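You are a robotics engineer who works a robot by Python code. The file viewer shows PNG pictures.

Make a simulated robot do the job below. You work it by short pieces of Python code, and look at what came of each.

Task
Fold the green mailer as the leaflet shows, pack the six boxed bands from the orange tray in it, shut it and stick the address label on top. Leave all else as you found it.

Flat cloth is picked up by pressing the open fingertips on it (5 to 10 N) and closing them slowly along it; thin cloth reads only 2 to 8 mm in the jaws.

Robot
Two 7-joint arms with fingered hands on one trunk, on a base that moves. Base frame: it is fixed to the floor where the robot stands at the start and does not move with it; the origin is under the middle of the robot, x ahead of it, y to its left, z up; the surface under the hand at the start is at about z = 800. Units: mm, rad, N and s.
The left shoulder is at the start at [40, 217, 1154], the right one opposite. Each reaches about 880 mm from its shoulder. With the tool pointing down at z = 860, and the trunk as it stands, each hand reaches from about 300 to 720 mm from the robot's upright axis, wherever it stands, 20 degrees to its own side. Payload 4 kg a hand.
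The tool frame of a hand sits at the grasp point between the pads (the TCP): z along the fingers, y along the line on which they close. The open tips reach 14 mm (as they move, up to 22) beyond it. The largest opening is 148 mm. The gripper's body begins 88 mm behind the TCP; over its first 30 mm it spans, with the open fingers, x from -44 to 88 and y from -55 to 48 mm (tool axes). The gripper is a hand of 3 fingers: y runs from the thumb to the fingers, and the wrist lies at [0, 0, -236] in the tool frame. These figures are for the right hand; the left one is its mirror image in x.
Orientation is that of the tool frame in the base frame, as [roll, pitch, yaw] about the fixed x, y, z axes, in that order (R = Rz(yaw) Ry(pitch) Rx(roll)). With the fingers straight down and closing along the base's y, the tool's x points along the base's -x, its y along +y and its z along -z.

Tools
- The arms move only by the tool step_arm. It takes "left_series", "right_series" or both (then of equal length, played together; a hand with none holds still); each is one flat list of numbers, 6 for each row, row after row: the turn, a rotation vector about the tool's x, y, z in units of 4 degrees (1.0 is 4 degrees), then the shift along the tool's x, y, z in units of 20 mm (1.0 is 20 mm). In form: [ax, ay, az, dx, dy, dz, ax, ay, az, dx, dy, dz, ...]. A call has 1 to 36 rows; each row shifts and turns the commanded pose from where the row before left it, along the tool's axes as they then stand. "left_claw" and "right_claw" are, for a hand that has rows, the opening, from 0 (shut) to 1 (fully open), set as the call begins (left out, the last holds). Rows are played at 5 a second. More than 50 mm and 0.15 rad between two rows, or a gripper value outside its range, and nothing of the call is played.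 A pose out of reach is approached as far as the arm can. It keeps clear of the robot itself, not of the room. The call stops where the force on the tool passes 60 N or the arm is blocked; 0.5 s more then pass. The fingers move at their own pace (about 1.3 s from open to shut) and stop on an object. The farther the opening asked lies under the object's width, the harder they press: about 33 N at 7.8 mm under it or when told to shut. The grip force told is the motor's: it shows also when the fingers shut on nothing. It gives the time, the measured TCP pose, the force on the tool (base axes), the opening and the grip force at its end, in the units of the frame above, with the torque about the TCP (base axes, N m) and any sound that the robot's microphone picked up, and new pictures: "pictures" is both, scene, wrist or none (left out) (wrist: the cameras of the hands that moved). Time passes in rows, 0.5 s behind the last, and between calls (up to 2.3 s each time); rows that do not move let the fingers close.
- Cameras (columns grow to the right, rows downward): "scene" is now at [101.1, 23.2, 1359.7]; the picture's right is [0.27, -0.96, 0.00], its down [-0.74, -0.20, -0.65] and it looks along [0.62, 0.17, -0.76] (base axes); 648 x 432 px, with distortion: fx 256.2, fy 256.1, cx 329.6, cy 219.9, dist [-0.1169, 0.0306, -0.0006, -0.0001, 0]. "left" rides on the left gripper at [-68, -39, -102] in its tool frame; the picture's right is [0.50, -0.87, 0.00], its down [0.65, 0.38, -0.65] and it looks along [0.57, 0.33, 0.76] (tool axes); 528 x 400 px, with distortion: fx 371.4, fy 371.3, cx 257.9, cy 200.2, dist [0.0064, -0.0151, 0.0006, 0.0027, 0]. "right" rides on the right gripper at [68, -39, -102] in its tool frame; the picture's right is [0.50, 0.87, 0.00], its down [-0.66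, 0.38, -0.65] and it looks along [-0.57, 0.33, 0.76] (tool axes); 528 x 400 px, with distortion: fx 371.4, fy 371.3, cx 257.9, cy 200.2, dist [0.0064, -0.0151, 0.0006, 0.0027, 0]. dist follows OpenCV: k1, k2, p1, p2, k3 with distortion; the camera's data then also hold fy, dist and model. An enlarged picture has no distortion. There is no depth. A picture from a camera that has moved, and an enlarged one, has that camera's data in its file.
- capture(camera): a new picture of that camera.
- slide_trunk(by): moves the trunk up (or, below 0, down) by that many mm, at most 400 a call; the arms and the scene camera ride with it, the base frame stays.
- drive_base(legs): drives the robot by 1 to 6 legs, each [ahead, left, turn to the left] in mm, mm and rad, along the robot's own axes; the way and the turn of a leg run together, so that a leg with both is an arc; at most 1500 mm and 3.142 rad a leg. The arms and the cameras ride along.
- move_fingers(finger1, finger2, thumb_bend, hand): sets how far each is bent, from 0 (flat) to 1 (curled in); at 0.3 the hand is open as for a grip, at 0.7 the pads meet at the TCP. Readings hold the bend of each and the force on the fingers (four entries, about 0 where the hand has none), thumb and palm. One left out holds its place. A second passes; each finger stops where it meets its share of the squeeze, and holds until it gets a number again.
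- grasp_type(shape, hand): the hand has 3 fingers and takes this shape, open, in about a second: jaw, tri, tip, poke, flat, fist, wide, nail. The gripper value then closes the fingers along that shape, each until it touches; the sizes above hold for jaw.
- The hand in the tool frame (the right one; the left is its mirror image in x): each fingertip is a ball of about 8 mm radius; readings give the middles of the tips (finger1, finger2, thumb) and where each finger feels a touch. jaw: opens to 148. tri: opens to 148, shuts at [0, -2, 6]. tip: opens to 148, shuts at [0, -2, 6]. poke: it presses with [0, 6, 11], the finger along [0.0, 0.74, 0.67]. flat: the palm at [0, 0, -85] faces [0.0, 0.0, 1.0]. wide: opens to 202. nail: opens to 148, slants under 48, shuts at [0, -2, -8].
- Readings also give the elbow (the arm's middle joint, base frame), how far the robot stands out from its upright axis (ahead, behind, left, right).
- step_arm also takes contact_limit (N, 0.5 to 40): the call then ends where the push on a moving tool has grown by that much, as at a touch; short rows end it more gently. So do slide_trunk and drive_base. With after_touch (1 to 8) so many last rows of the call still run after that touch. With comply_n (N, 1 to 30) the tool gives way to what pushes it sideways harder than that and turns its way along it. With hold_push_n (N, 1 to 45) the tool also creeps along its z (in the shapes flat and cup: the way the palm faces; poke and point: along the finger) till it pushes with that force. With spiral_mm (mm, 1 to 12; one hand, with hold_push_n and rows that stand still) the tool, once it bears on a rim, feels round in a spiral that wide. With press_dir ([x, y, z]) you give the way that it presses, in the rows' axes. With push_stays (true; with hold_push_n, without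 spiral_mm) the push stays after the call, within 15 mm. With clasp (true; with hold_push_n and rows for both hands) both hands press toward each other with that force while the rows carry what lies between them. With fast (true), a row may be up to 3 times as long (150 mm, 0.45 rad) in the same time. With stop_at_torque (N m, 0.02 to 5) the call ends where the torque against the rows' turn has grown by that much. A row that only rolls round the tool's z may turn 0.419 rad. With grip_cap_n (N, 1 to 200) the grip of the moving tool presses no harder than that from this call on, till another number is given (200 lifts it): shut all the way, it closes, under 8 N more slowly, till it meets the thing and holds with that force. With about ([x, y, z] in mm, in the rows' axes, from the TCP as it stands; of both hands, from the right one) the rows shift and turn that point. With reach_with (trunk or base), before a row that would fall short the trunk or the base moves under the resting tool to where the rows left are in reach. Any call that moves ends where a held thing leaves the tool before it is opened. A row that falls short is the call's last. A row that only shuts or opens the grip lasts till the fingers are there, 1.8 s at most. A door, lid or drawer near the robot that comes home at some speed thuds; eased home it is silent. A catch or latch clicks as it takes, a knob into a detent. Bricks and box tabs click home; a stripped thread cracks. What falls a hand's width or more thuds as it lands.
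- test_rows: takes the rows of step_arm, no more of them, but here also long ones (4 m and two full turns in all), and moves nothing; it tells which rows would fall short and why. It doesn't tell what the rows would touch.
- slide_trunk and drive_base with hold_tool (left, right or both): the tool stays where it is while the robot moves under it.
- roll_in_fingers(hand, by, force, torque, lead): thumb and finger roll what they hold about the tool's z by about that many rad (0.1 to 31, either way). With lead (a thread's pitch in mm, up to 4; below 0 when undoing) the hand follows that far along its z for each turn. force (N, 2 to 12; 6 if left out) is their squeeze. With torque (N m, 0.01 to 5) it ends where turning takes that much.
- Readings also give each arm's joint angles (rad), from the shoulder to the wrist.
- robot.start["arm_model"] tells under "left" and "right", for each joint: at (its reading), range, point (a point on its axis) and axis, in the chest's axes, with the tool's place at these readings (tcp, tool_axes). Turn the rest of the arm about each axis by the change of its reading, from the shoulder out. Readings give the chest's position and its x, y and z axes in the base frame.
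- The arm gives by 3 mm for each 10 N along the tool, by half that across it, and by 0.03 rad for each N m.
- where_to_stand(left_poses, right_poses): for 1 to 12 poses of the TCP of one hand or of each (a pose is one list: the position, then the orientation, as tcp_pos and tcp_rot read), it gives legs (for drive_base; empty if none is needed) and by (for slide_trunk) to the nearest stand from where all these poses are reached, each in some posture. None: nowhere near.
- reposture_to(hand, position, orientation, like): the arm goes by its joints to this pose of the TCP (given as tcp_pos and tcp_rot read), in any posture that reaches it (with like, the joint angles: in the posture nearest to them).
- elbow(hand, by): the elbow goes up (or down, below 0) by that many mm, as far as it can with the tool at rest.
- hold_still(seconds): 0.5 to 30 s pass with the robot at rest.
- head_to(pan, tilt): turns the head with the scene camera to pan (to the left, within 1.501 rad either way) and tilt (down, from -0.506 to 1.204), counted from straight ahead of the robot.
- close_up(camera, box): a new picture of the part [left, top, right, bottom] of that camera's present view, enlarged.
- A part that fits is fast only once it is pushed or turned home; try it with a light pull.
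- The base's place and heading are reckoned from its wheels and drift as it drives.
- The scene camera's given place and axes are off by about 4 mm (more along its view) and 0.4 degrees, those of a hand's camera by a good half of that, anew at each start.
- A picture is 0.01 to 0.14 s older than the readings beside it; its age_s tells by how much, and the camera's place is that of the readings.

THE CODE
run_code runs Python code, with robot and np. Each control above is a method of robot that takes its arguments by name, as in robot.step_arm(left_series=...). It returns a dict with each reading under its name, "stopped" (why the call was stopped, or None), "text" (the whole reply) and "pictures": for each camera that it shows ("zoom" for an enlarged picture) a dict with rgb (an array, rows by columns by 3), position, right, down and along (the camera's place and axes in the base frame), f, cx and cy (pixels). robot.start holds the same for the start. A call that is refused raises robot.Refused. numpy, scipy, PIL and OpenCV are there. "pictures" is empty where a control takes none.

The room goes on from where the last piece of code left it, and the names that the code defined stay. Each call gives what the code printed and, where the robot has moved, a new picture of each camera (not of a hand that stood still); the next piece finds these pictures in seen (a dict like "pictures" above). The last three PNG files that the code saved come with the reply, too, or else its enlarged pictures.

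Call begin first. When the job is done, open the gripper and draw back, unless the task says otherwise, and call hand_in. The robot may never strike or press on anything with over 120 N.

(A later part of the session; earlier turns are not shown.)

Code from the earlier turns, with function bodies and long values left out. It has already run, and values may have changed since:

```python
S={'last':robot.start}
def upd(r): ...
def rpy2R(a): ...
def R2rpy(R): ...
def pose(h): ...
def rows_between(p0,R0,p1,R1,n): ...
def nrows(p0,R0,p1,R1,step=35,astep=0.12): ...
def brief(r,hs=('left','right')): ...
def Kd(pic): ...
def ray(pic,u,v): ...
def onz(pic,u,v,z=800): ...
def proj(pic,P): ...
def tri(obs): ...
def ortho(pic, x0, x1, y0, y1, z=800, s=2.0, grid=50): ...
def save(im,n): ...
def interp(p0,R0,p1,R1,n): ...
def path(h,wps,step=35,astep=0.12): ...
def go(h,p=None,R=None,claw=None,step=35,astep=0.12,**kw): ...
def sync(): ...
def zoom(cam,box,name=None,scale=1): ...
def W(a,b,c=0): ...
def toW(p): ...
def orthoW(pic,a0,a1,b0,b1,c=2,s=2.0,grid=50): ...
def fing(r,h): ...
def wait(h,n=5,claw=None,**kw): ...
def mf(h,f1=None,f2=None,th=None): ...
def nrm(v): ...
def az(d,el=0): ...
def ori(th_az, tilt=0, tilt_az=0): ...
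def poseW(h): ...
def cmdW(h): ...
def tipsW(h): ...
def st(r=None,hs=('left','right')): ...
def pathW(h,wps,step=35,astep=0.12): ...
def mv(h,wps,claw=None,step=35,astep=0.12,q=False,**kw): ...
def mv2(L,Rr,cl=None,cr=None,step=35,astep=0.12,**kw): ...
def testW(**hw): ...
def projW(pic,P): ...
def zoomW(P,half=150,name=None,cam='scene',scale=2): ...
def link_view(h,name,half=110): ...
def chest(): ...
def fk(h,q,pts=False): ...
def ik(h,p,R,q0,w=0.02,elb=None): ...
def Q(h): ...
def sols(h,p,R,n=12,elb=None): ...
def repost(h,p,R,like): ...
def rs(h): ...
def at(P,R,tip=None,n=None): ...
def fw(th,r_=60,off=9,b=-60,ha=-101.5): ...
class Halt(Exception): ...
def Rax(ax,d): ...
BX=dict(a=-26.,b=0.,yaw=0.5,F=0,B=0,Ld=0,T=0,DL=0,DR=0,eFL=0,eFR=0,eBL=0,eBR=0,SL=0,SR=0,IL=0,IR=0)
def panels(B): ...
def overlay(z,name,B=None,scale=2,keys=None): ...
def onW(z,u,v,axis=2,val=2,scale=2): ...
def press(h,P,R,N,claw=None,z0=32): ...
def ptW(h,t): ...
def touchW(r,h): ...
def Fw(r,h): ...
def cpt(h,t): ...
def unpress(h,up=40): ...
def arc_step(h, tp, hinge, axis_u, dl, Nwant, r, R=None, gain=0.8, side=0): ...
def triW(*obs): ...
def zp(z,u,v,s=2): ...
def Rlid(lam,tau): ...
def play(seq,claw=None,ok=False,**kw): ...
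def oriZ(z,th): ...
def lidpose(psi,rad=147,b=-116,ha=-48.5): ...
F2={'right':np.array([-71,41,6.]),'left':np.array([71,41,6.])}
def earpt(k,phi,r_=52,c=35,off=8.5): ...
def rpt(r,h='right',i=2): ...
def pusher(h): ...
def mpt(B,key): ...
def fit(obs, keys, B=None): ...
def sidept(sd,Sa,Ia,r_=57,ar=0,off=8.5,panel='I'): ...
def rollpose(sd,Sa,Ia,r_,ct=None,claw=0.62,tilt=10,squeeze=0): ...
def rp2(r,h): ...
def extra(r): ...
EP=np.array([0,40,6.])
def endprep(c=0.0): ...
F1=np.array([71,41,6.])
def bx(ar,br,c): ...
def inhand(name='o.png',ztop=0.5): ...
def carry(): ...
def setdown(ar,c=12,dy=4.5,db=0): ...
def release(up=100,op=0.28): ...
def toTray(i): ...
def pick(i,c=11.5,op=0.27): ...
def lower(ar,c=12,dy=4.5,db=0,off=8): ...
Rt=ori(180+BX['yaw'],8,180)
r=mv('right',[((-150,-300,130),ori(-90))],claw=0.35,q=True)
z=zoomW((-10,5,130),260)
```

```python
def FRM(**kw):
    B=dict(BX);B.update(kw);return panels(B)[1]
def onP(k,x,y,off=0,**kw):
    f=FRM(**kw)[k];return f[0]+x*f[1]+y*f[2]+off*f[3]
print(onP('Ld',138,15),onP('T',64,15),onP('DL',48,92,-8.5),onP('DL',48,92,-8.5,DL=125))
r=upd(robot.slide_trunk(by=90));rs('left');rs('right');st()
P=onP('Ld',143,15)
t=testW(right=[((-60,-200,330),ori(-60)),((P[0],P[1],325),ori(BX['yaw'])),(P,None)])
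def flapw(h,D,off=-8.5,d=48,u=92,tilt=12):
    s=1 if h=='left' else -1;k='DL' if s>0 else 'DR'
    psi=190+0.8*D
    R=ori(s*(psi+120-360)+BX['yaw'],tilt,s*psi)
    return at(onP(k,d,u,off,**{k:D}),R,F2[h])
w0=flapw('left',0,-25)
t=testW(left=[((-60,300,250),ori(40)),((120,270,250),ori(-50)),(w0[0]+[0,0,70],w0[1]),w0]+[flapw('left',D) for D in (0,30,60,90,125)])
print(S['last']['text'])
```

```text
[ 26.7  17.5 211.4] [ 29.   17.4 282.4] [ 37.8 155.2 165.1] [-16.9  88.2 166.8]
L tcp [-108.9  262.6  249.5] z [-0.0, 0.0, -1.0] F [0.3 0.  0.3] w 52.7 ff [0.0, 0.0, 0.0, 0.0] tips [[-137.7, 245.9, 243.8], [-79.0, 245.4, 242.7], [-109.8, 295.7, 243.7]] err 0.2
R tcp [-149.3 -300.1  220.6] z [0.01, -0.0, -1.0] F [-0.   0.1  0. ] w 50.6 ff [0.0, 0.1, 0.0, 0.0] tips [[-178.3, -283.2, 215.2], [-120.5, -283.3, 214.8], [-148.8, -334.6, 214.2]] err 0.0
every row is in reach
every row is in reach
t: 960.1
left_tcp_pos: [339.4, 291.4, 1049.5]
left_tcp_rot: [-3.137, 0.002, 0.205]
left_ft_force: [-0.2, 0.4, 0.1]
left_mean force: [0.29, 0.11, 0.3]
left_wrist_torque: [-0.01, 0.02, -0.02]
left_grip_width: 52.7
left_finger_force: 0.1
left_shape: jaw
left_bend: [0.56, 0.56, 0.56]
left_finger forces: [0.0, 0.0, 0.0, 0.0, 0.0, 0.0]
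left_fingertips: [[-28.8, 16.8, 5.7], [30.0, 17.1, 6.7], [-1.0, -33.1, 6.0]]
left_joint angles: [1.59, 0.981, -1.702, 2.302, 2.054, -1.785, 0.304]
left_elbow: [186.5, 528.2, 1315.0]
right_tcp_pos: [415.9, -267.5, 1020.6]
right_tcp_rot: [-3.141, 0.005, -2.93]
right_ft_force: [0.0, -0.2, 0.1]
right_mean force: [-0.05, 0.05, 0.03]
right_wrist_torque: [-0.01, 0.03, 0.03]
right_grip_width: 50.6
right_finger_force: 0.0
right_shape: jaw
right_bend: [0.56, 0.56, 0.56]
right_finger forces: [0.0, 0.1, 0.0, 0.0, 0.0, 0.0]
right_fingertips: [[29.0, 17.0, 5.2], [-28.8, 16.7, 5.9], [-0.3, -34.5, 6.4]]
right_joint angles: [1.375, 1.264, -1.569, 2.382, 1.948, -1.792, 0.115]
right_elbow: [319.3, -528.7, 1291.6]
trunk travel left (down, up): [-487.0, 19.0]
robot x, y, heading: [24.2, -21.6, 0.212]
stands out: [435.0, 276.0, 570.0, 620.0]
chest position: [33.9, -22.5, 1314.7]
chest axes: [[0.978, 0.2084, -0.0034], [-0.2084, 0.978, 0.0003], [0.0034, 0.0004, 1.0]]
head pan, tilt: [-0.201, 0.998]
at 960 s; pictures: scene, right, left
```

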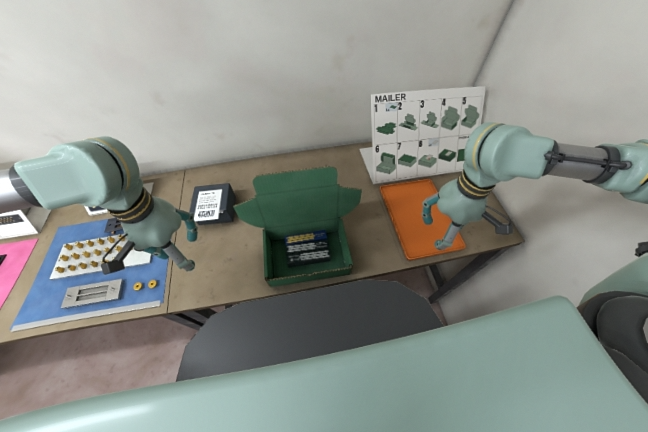

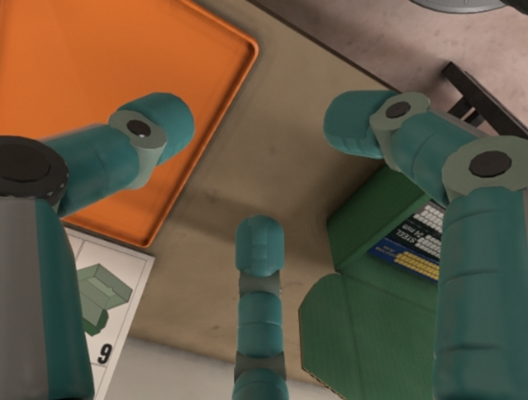

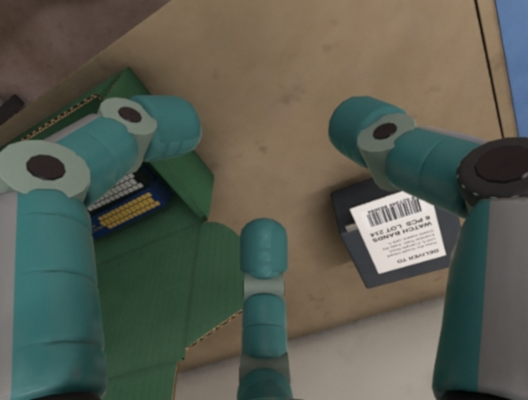

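```python
r=mv2([((-60,300,260),ori(40)),((120,270,260),ori(-50)),(w0[0]+[0,15,80],w0[1])],
      [((-100,-260,330),ori(-70)),((-20,-100,335),ori(-20)),((P[0]+2,P[1],325),ori(BX['yaw']))],cl=1.0,cr=0.3)
rs('left');rs('right')
zr=robot.capture(camera='right')['pictures']['right'];overlay(zr,'r.png')
zl=robot.capture(camera='left')['pictures']['left'];overlay(zl,'l.png')
```

```text
L tcp [132.2 179.8 234.1] z [-0.2, -0.04, -0.98] F [ 0.7 -0.  -0.4] w 145.8 ff [0.1, 0.1, 0.1, 0.0] tips [[160.3, 255.6, 219.9], [51.7, 168.1, 245.4], [181.7, 115.1, 220.6]] err 3.2
R tcp [ 30.7  17.7 325.1] z [-0.0, 0.0, -1.0] F [ 0.4 -0.4 -0.5] w 45.0 ff [0.0, 0.1, 0.0, 0.0] tips [[15.5, -7.3, 318.3], [17.0, 44.9, 320.0], [61.1, 17.0, 318.9]] err 1.9
at 968 s; pictures: scene, right, left, r.png, l.png
```

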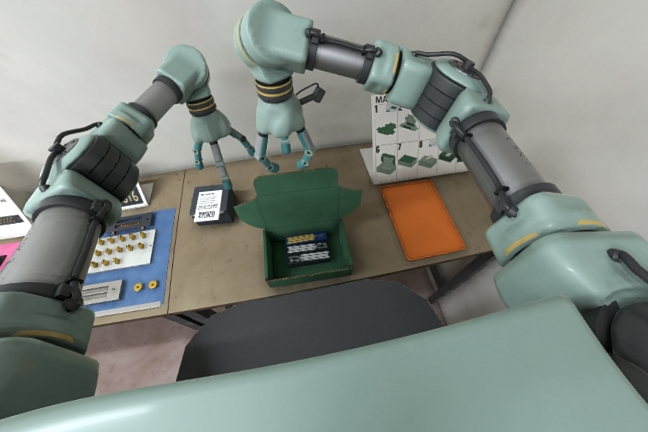

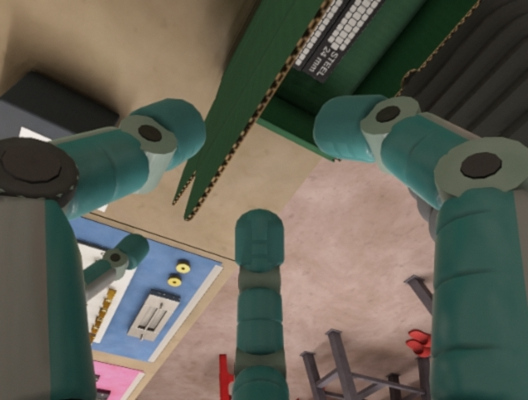

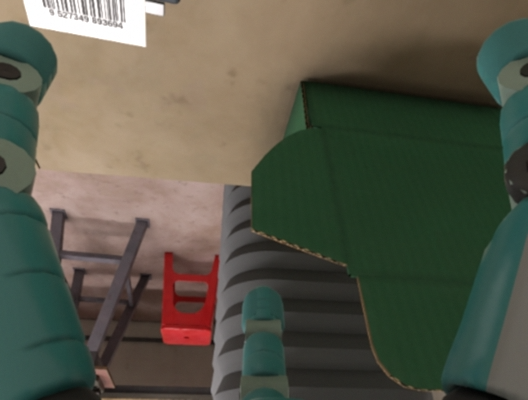

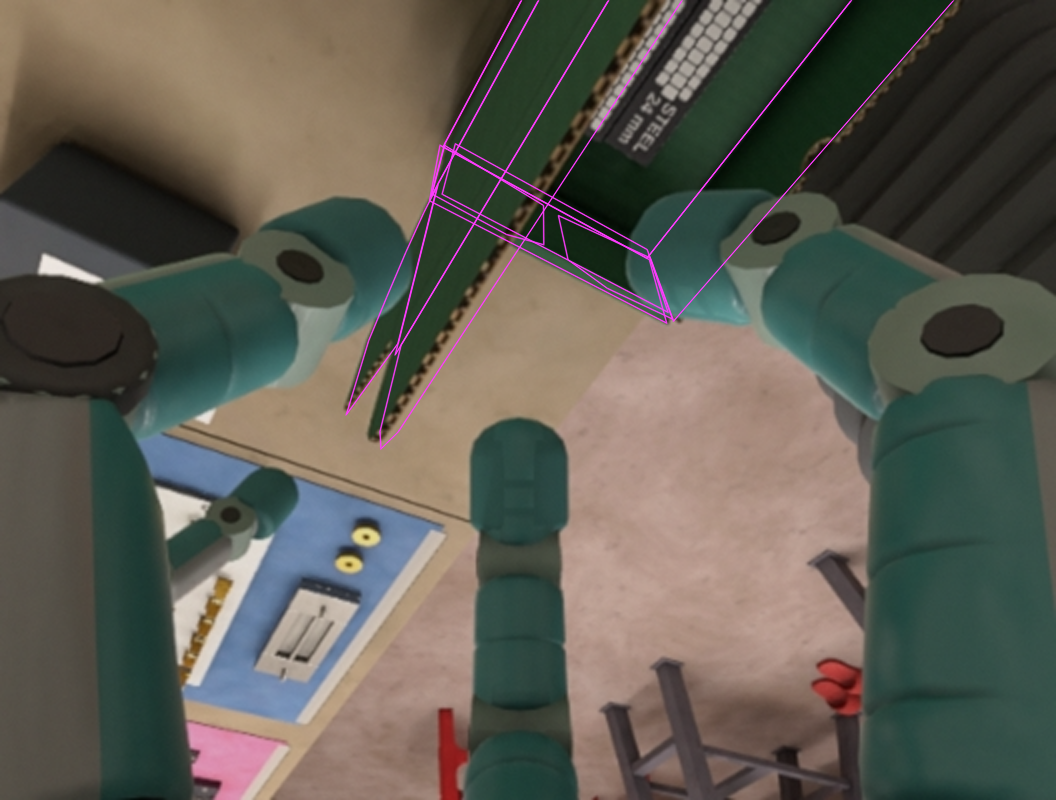

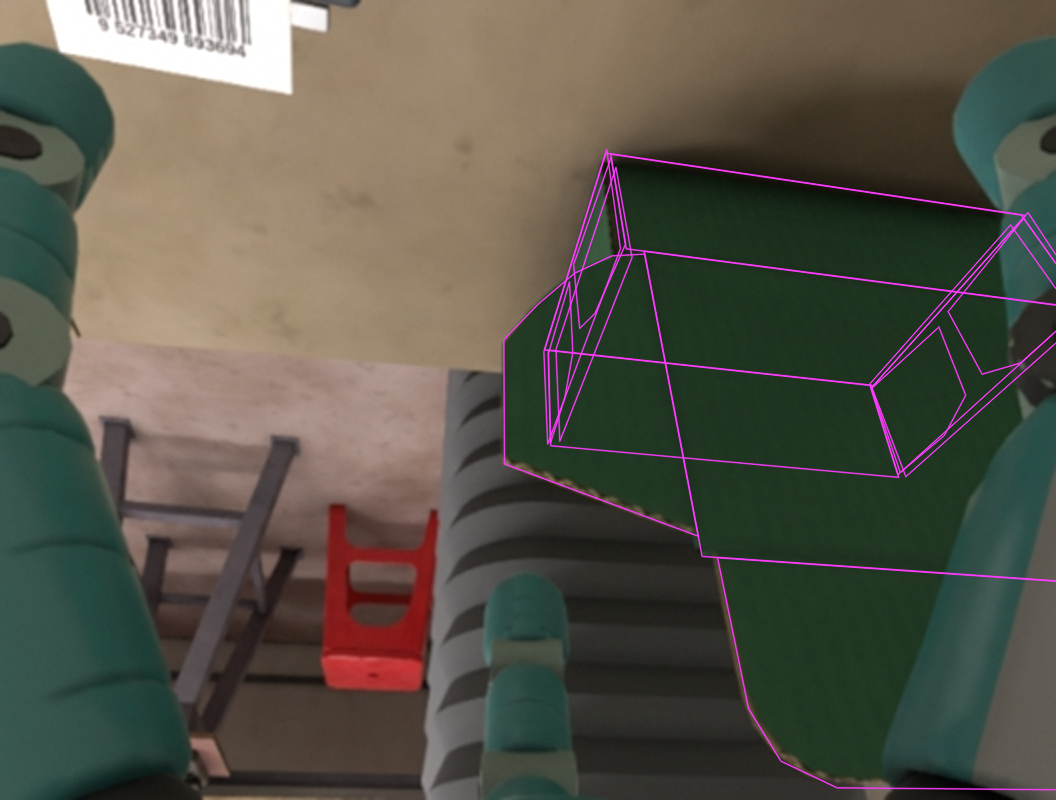

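```python
Rh=ori(BX['yaw'])
r=mv('right',[((26.5,17.5,270),Rh),((26,17.5,214),Rh,6),(None,None,2)],q=True,contact_limit=3);rp2(r,'right')
if not r['stopped']:
    r=wait('right',10,claw=0.0,grip_cap_n=20);st(r,['right'])
```

```text
f [  9.8  -8.2 207.7] [ 11.5  43.9 209.3] th [ 55.5  15.7 208.4] F [ 0.2  0.5 -0. ] w 45.0 [0.  0.1 0.1] []
R tcp [ 24.9  16.7 214. ] z [0.0, -0.0, -1.0] F [-0.  -0.3  0.1] w 2.7 ff [0.1, 0.1, 17.5, 0.1] tips [[21.2, 11.1, 208.3], [20.6, 22.7, 209.0], [34.8, 17.1, 209.3]] err 1.4
  > right_touch: [-, -, [0.0, -4.8, 4.9]]
at 977 s; pictures: scene, right
```

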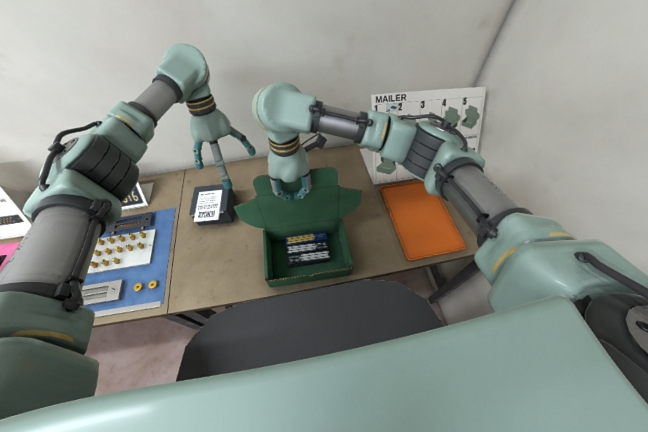

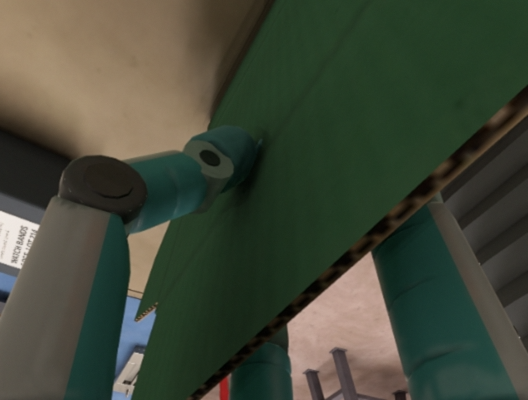

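```python
p,R=cmdW('right');r=mv('right',[(p+[0,0,-2.5],None,3),(None,None,3)],q=True);rp2(r,'right')
r=mv('left',[(flapw('left',0,-25)[0]+[0,0,50],w0[1]),flapw('left',0,-25),(None,None,1)],q=True);rs('left');rpt(r,'left',1)
for D in (0,20,40,60):
    r=mv('left',[flapw('left',D-10)+(2,) if D else flapw('left',0,-14)+(2,),flapw('left',D)+(2,),(None,None,2)],q=True);print(D,end=' ');rpt(r,'left',1);print('   R',Fw(r,'right'),r['right_wrist_torque'])
z=zoomW((-10,5,130),260);overlay(z,'z.png',B=dict(BX,DL=60))
```

```text
f [ 21.6  12.4 207.4] [ 21.4  22.4 208.6] th [ 35.1  17.5 208.4] F [ 0.  -2.1  2.6] w 2.6 [ 0.1  0.1 18.6] []
[ 57.2 155.7 164.6] F [-0.2  0.2 -0.2] [0.0, 0.1, 0.0, 0.0, 0.0, 0.1] None
0 [ 37.5 153.8 166.6] F [ 0.7 -0.   0. ] [0.0, 0.3, 0.0, 0.1, 0.1, 0.0] None
   R [-0.  -2.2  2.6] [-0.04, 0.03, 0.02]
20 [ 19.4 156.1 166.8] F [ 2.5  0.9 -0.5] [0.1, 2.6, 0.0, 0.1, 0.0, 0.0] [None, [74.2, 47.7, 12.0], None]
   R [-1.6 -1.8  2.9] [-0.04, 0.04, 0.0]
40 [  3.9 149.7 167.1] F [1.5 2.1 0.5] [0.0, 2.1, 0.0, 0.0, 0.0, 0.0] [None, [76.2, 48.4, 10.5], None]
   R [-2.  -0.9  2.6] [-0.01, 0.04, 0.01]
60 [ -9.9 139.6 167.9] F [1.5 2.6 1.3] [0.0, 3.1, 0.0, 0.1, 0.0, 0.0] [None, [79.1, 39.6, 11.7], None]
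   R [-1.9 -1.   2.8] [-0.01, 0.07, 0.02]
at 988 s; pictures: scene, left, z.png
```

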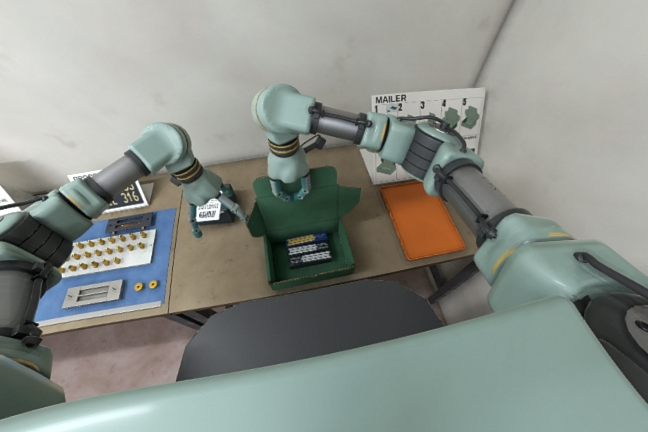

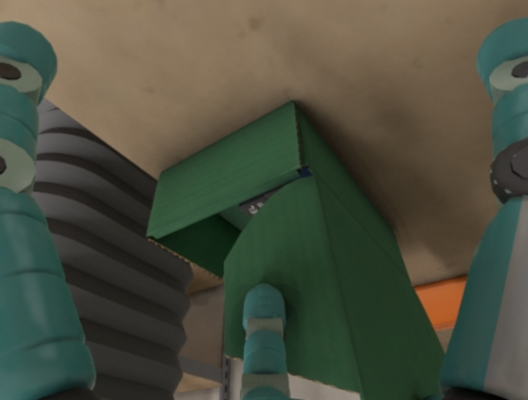

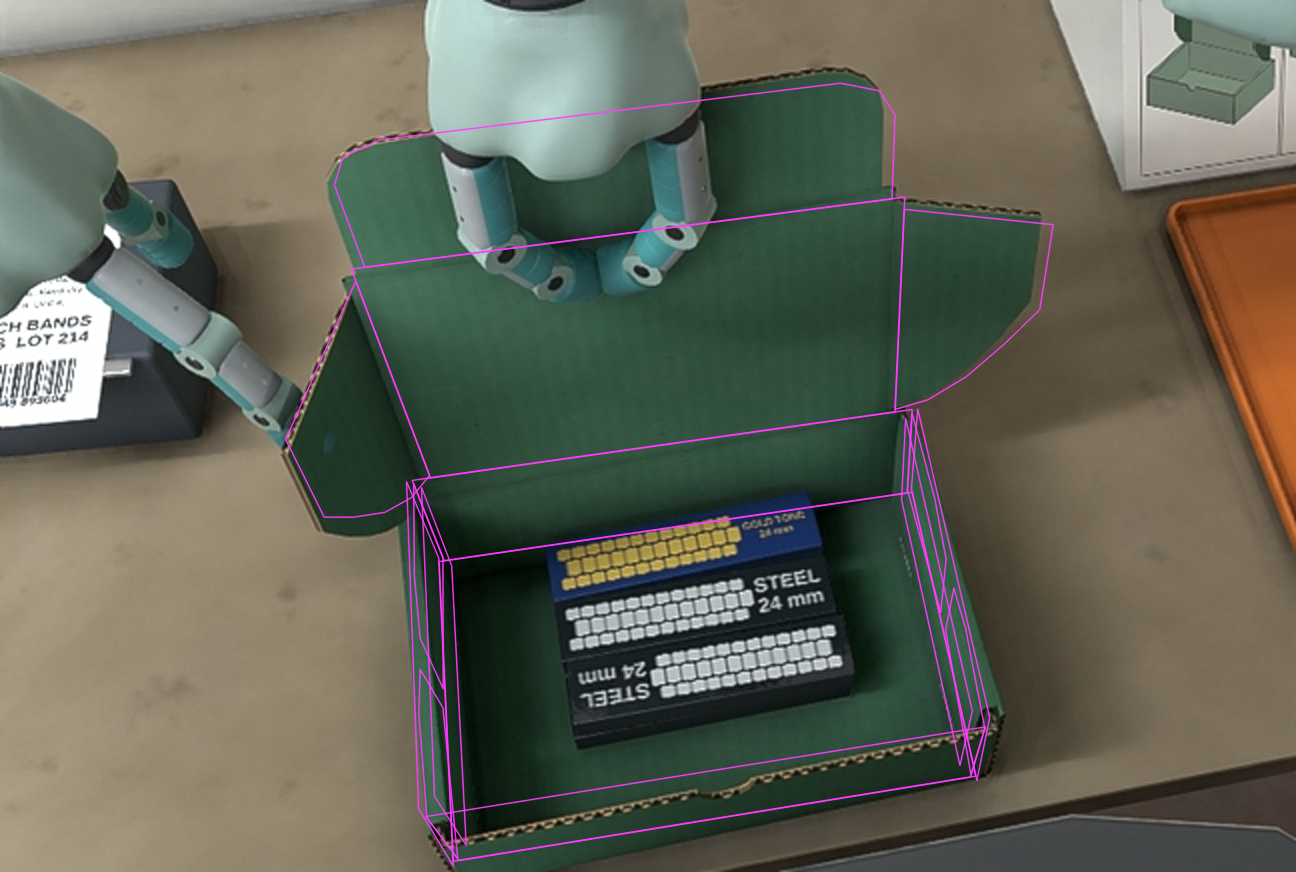

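```python
o=[(z,('DR',(61.5,117)),1041,214,2),(z,('Ld',(145,-105)),897,187,2),(z,('Ld',(145,105)),345,277,2),(z,('F',(71,-113)),1000,724,2),(z,('F',(71,113)),436,846,2),(z,('DL',(61.5,117)),283,452,2),(z,('DL',(61.5,62)),321,531,2),(z,('base',(-74,-115.5)),990,775,2)]
f=fit(o,['a','b','yaw','Ld','DL','F'],dict(BX,DL=60))
BX.update({k:f[k] for k in ('a','b','yaw','Ld','F')})
p,R=cmdW('right');r=mv('right',[(p+[0,0,-1.5],None,3),(None,None,3)],q=True);rp2(r,'right')
for D in (80,100,115,126):
    r=mv('left',[flapw('left',D-8,-7.5)+(2,),flapw('left',D,-7.5)+(2,),(None,None,2)],q=True);print(D,end=' ');rpt(r,'left',1);print('   R',Fw(r,'right'),r['right_wrist_torque'])
z=zoomW((-10,5,130),260);overlay(z,'z.png',B=dict(BX,DL=126))
```

```text
{'a': -60.6, 'b': 3.3, 'yaw': 1.0, 'Ld': -2.8, 'DL': 59.1, 'F': 85.3} res [2.0, -2.0, -2.0, 0.0, 0.0, 2.0, -2.0, 3.0, 5.0, -3.0, -1.0, -2.0, 1.0, 2.0, -3.0, 0.0]
f [ 20.3  14.8 207.9] [ 20.1  24.8 209.1] th [ 33.3  19.1 208.7] F [-1.7 -0.8  5.9] w 2.6 [ 0.1  0.1 18.4] []
80 [-26.8 122.6 170.6] F [ 1.   2.1 -0.8] [0.1, 1.9, 0.1, 0.0, 0.1, 0.0] [None, [80.0, 42.2, 11.5], None]
   R [-0.4 -0.2  5.8] [0.02, 0.05, 0.06]
100 [-27.9 107.7 168.8] F [-0.1  2.2  0. ] [0.1, 1.5, 0.0, 0.0, 0.0, 0.1] [None, [80.1, 40.3, 12.0], None]
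   R [-0.3  0.1  5.5] [0.03, 0.06, 0.01]
115 [-25.6  95.4 169.5] F [-0.5  1.8 -0.2] [0.0, 2.1, 0.0, 0.0, 0.0, 0.0] [None, [79.2, 40.9, 12.4], None]
   R [-0.1  0.5  5.2] [-0.02, 0.06, 0.02]
126 [-21.3  86.9 169.4] F [-1.2  1.7  0.9] [0.0, 2.0, 0.0, 0.1, 0.0, 0.0] [None, [79.6, 40.3, 11.6], None]
   R [0.1 0.8 5. ] [0.01, 0.07, -0.03]
at 995 s; pictures: scene, left, z.png
```

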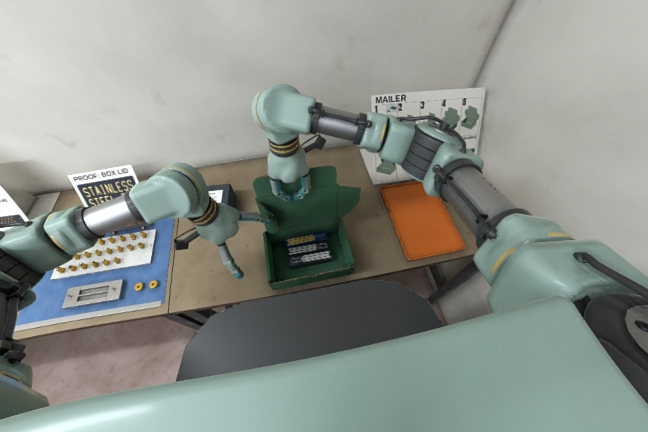

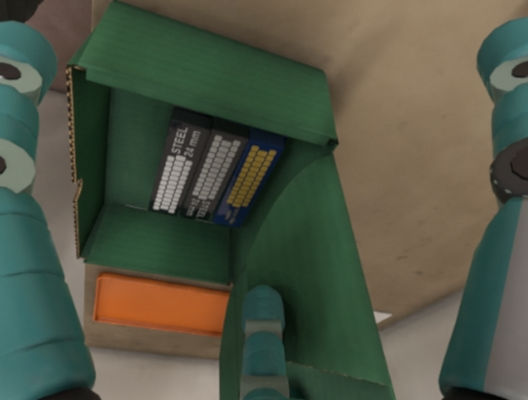

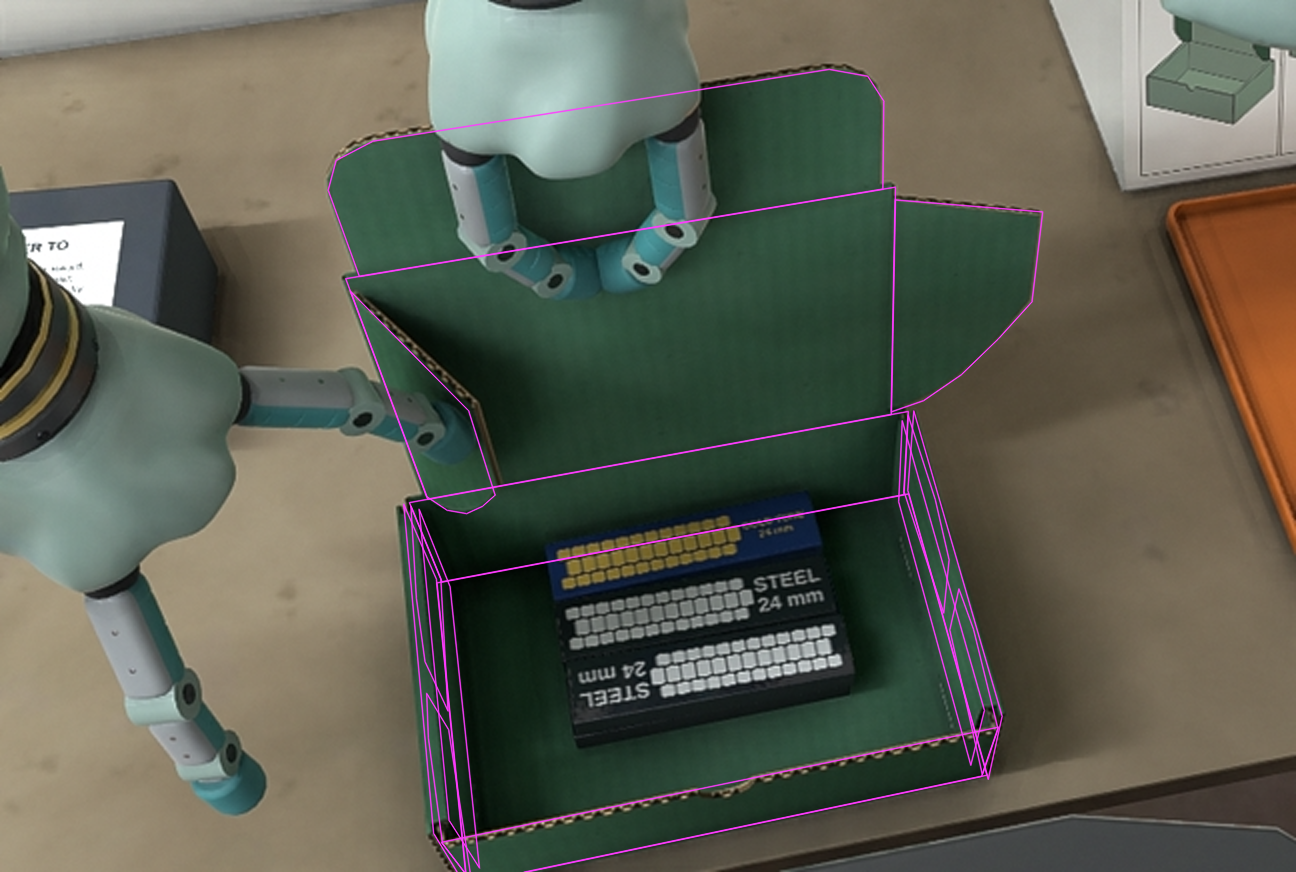

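```python
r=mv('left',[flapw('left',110,-8)+(2,),flapw('left',95,-8)+(2,),flapw('left',85,-14)+(2,),flapw('left',85,-40)+(2,),(None,None,8)],q=True);rpt(r,'left',1)
z=zoomW((-10,5,130),260);overlay(z,'z.png',B=dict(BX,DL=88))
zl=robot.capture(camera='left')['pictures']['left'];overlay(zl,'l.png',B=dict(BX,DL=88))
```

```text
[-21.8 150.5 170.9] F [-0.1 -0.  -0.1] [0.1, 0.0, 0.1, 0.0, 0.1, 0.0] None
at 999 s; pictures: scene, left, z.png, l.png
```

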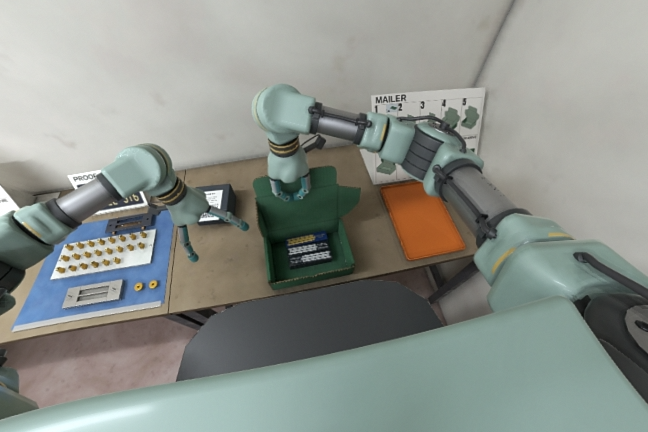

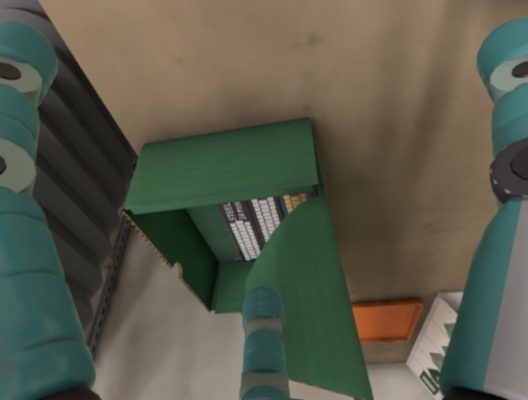

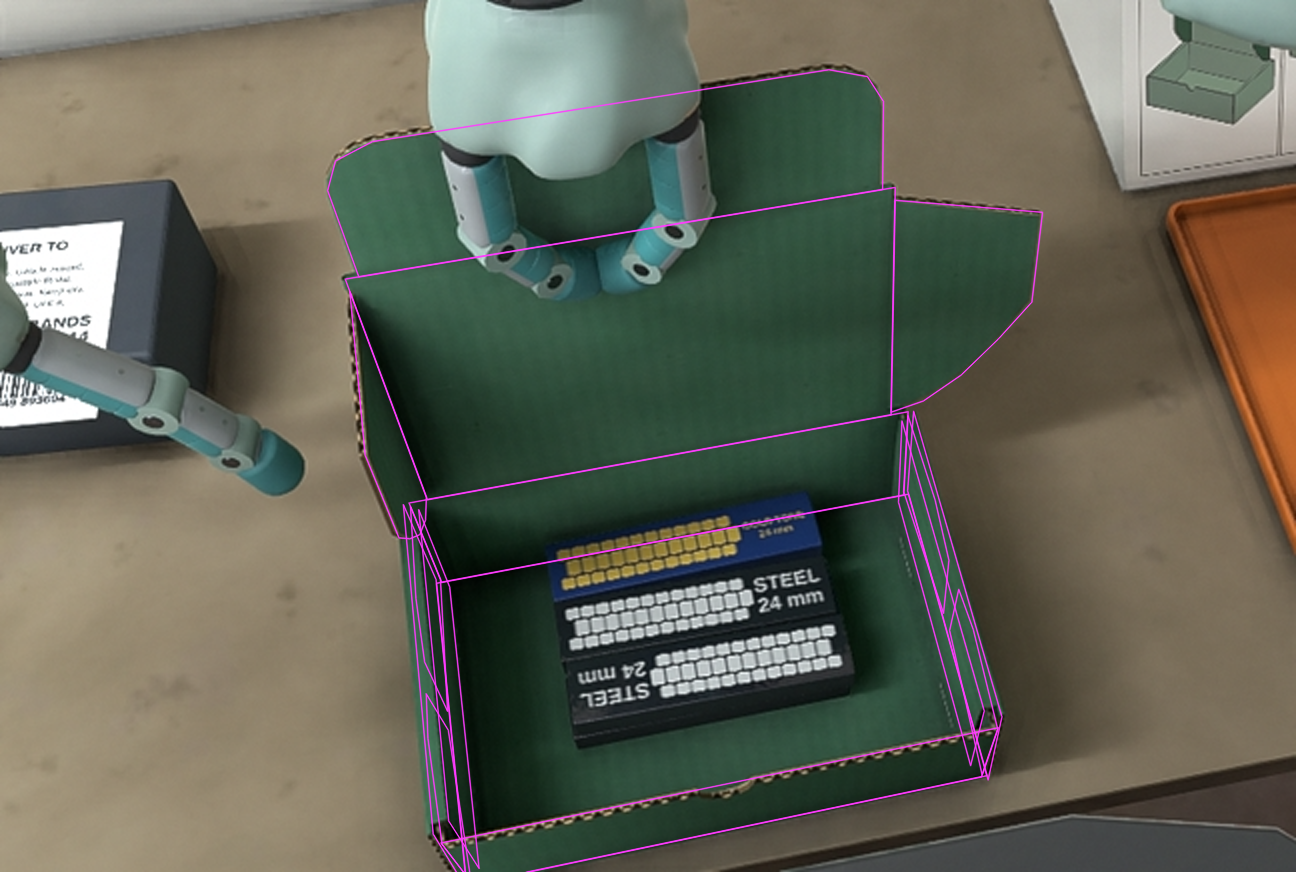

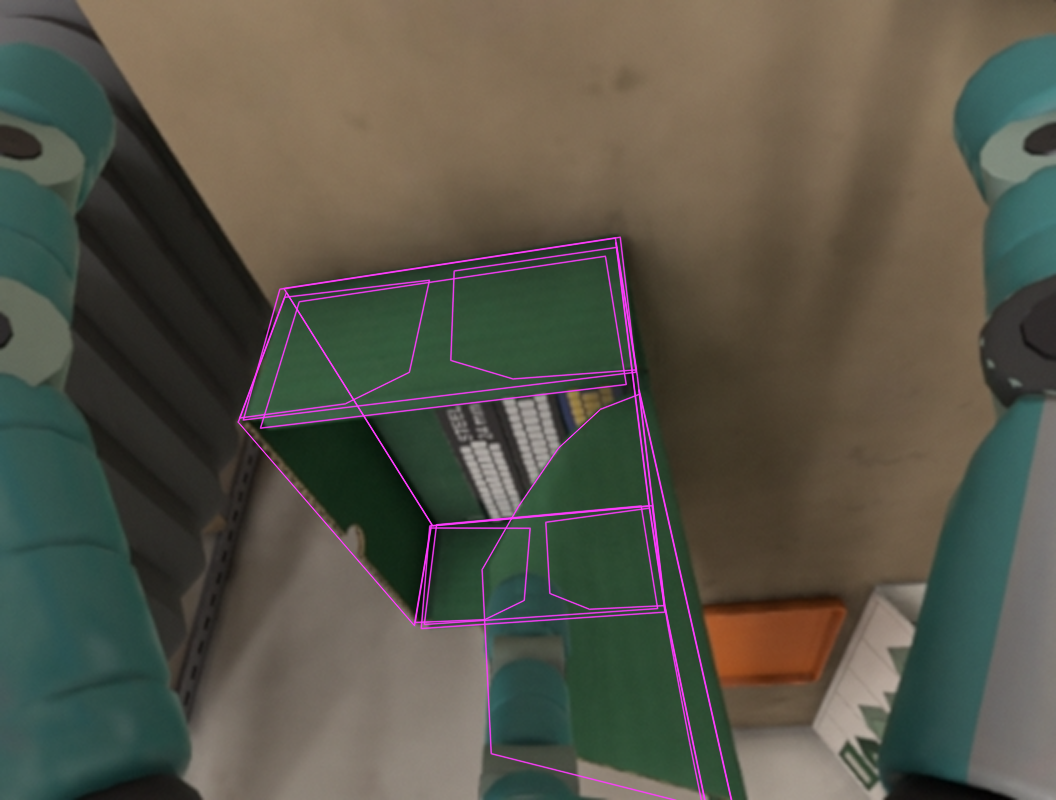

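```python
BX['DL']=86
p,R=cmdW('right');r=mv('right',[(p+[0,0,3.5],None,2),(None,None,1)],q=True)
r=wait('right',7,claw=0.3);rs('right');p,R=cmdW('right')
r=mv('right',[(p+[2,0,60],None,4),(p+[3,0,115],None,3)],q=True);rp2(r,'right')
BX['Ld']=-0.5
w0=flapw('right',0,-25);print(w0[0])
pl,Rl=cmdW('left')
r=mv2([(pl+[0,20,100],None),((-30,250,330),ori(20))],[((90,-120,320),ori(30)),(w0[0]+[0,0,80],w0[1])],cl=0.3,cr=1.0)
z=zoomW((-10,5,130),260);overlay(z,'z.png')
```

```text
f [ 11.9  -8.6 321.8] [ 13.4  43.9 321.4] th [ 58.1  16.5 322.2] F [-0.3 -0.3  0.1] w 43.7 [0.1 0.1 0. ] []
[ 127.4 -160.7  153.2]
L tcp [-30.4 248.8 331. ] z [0.0, 0.0, -1.0] F [-0.1  0.9  0.5] w 45.2 ff [0.1, 0.0, 0.1, 0.0] tips [[-53.7, 267.4, 324.7], [-34.8, 219.2, 324.7], [-2.0, 259.0, 324.4]] err 1.6
R tcp [ 127.  -159.5  232.5] z [-0.2, 0.04, -0.98] F [ 0.1  0.2 -0.3] w 146.9 ff [0.1, 0.0, 0.0, 0.0] tips [[153.5, -236.4, 217.8], [46.5, -145.8, 244.2], [177.0, -95.8, 218.0]] err 1.4
at 1009 s; pictures: scene, right, left, z.png
```

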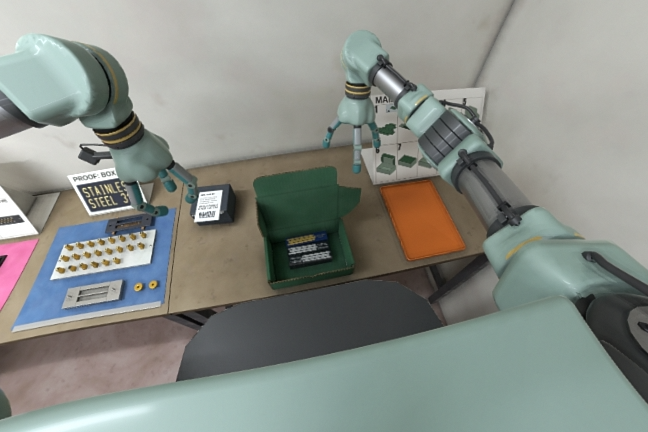

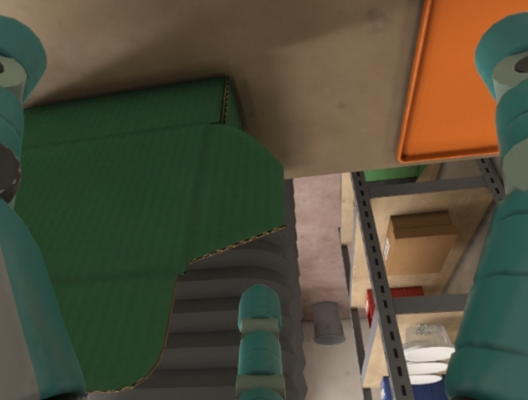

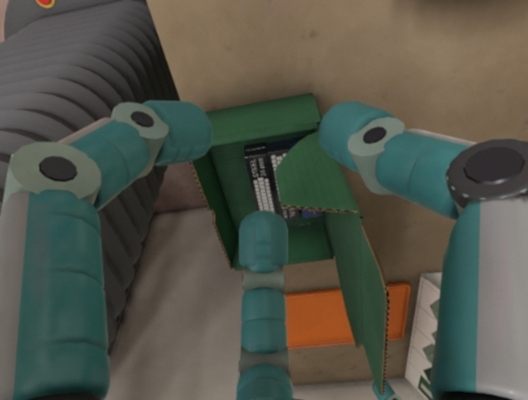

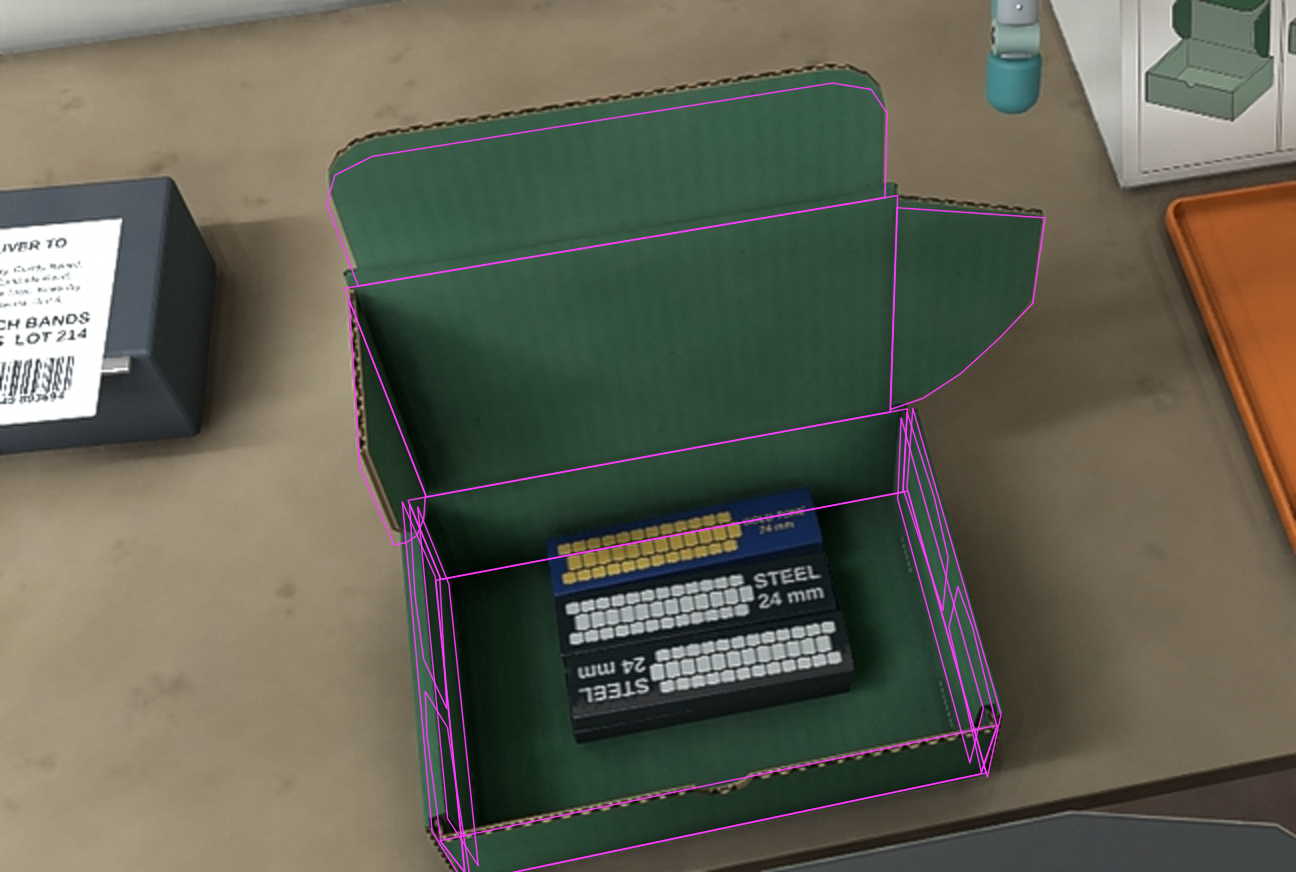

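```python
sc=robot.capture(camera='scene')['pictures']['scene']
p0=onW(sc,374,184,2,0,1);print('leaflet foot',p0,'top',onW(sc,371,93,1,p0[1],1))
for D in (0,10,20,30,40,50):
    p,R=flapw('right',D);print(D,'cam',p+R@[68,-39,-102],'f1',p+R@F1)
BX['Ld']=-3
P=onP('Ld',138,-15);print(P)
Rh=ori(BX['yaw'])
r=mv('left',[((P[0]+2,P[1]+60,335),Rh),((P[0]+2,P[1],325),Rh),(None,None,2)],q=True);rs('left')
zl=robot.capture(camera='left')['pictures']['left'];overlay(zl,'l.png')
```

```text
leaflet foot [ 185.3 -274.3    0. ] top [ 342.4 -274.3  264.7]
0 cam [ 207.5 -176.9  237.3] f1 [ 138.1 -237.2  139.2]
10 cam [ 193.4 -202.1  237.7] f1 [ 116.3 -252.2  139.6]
20 cam [ 175.9 -224.9  238. ] f1 [  92.5 -263.7  139.9]
30 cam [ 155.4 -244.7  238.4] f1 [  67.5 -271.5  140.2]
40 cam [ 132.5 -261.1  238.7] f1 [  41.7 -275.5  140.6]
50 cam [ 107.7 -274.   239. ] f1 [  15.8 -275.6  140.8]
[ 27.6 -10.2 211. ]
at 1013 s; pictures: scene, left, l.png
```

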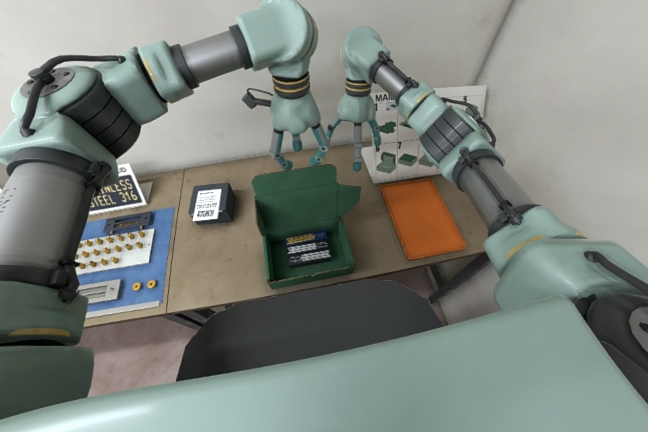

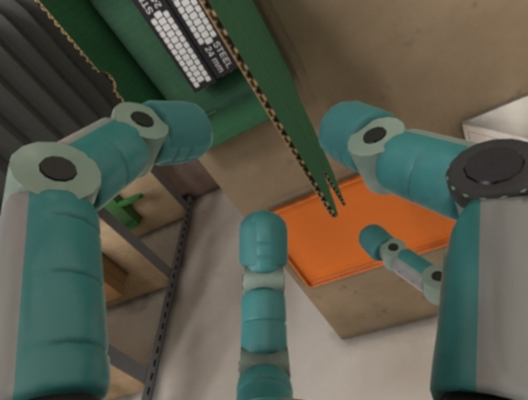

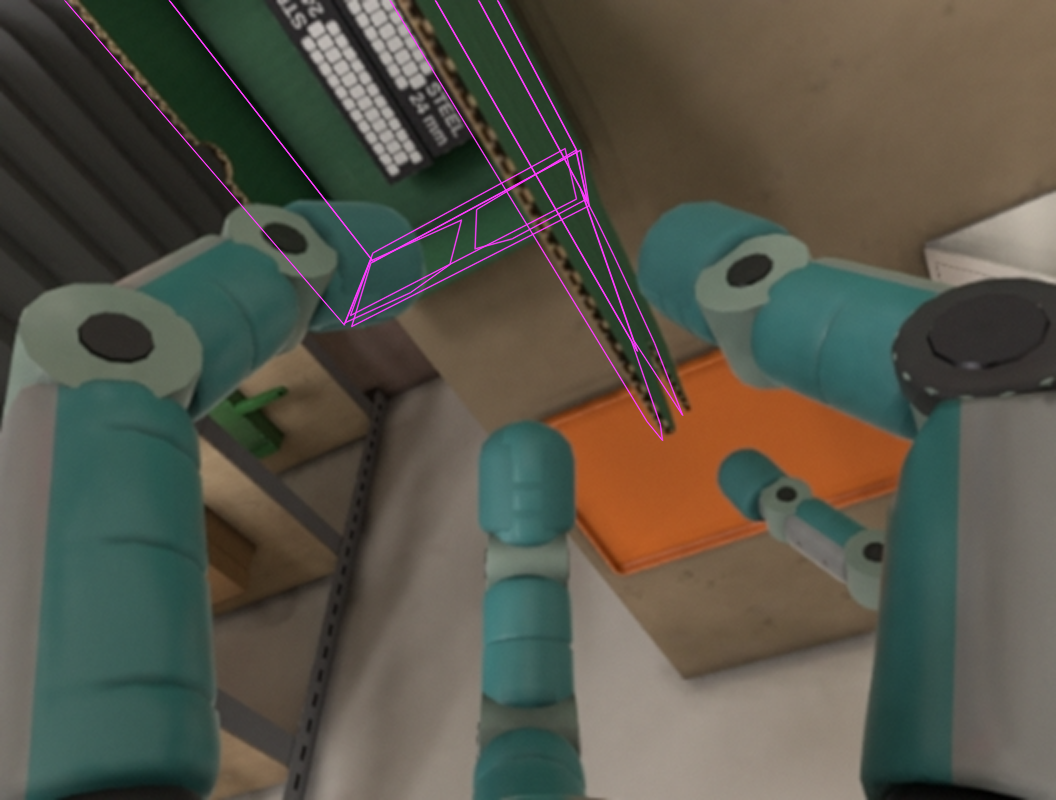

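```python
r=mv('left',[((P[0]+1.5,P[1],270),Rh),((P[0]-0.5,P[1],214),Rh,6),(None,None,2)],q=True,contact_limit=3);rp2(r,'left')
if r['stopped']: raise Halt('x')
r=wait('left',10,claw=0.0,grip_cap_n=20);st(r,['left'])
p,R=cmdW('left');r=mv('left',[(p+[0,0,-3],None,3),(None,None,3)],q=True);rp2(r,'left')
F=Fw(r,'left')[2]
if F<5:
    r=mv('left',[(p+[0,0,-3-(6-F)*0.5],None,2),(None,None,3)],q=True);rp2(r,'left')
w0=flapw('right',0,-25)
r=mv('right',[(w0[0]+[0,0,50],w0[1]),w0,(None,None,1)],q=True);rs('right');rpt(r,'right',1)
for D in (0,20,40,60):
    r=mv('right',[flapw('right',D-10,-7.5)+(2,) if D else flapw('right',0,-14)+(2,),flapw('right',D,-7.5)+(2,),(None,None,2)],q=True);print(D,end=' ');rpt(r,'right',1);print('   L',Fw(r,'left'),r['left_wrist_torque'])
z=zoomW((-10,5,130),260);overlay(z,'z.png',B=dict(BX,DR=60))
```

```text
f [ 12.7  13.8 208.4] [ 14.6 -38.  208.4] th [ 58.7 -11.2 207.8] F [ 0.   0.5 -0.2] w 45.2 [0. 0. 0.] []
L tcp [ 28.5 -11.8 213.6] z [-0.01, -0.0, -1.0] F [-0.4  0.2  0. ] w 2.9 ff [0.0, 0.0, 18.3, 0.0] tips [[24.6, -6.3, 208.9], [24.2, -17.3, 208.7], [38.3, -11.5, 209.1]] err 2.2
  > left_touch: [-, -, [0.3, -5.2, 5.3]]
f [ 24.5  -6.5 209.4] [ 24.2 -17.5 209.2] th [ 38.3 -11.7 209.6] F [-0.7  1.3  0.4] w 3.0 [ 0.1  0.1 18.9] []
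f [ 24.6  -6.6 209. ] [ 24.3 -17.6 208.8] th [ 38.4 -11.8 209.3] F [-0.3  1.9  6.6] w 2.7 [ 0.   0.1 20.1] []
[  51.  -146.6  162.4] F [-0.1 -0.2 -0.4] [0.0, 0.0, 0.0, 0.0, 0.1, 0.0] None
0 [  33.3 -147.5  163.2] F [ 1.4  0.2 -0.2] [0.0, 1.2, 0.1, 0.0, 0.1, 0.1] [None, [-75.8, 45.7, 9.6], None]
   L [-0.9  1.7  6.8] [0.03, 0.04, 0.03]
20 [  13.  -149.8  166.9] F [ 2.4 -0.6 -0.4] [0.1, 2.6, 0.0, 0.1, 0.0, 0.0] [None, [-78.7, 43.6, 9.9], None]
   L [-2.   1.6  7.1] [-0.02, 0.07, 0.02]
40 [  -1.8 -143.7  168.3] F [ 2.3 -1.  -0.1] [0.0, 2.4, 0.0, 0.2, 0.0, 0.0] [None, [-80.1, 40.4, 10.8], None]
   L [-1.7  2.3  6.9] [-0.01, 0.07, -0.02]
60 [ -15.1 -132.   168.4] F [ 1.3 -1.1  0.6] [0.0, 1.7, 0.0, 0.0, 0.0, 0.0] [None, [-77.8, 39.9, 12.5], None]
   L [-1.3  1.6  6.3] [0.02, 0.04, 0.0]
at 1033 s; pictures: scene, right, left, z.png
```

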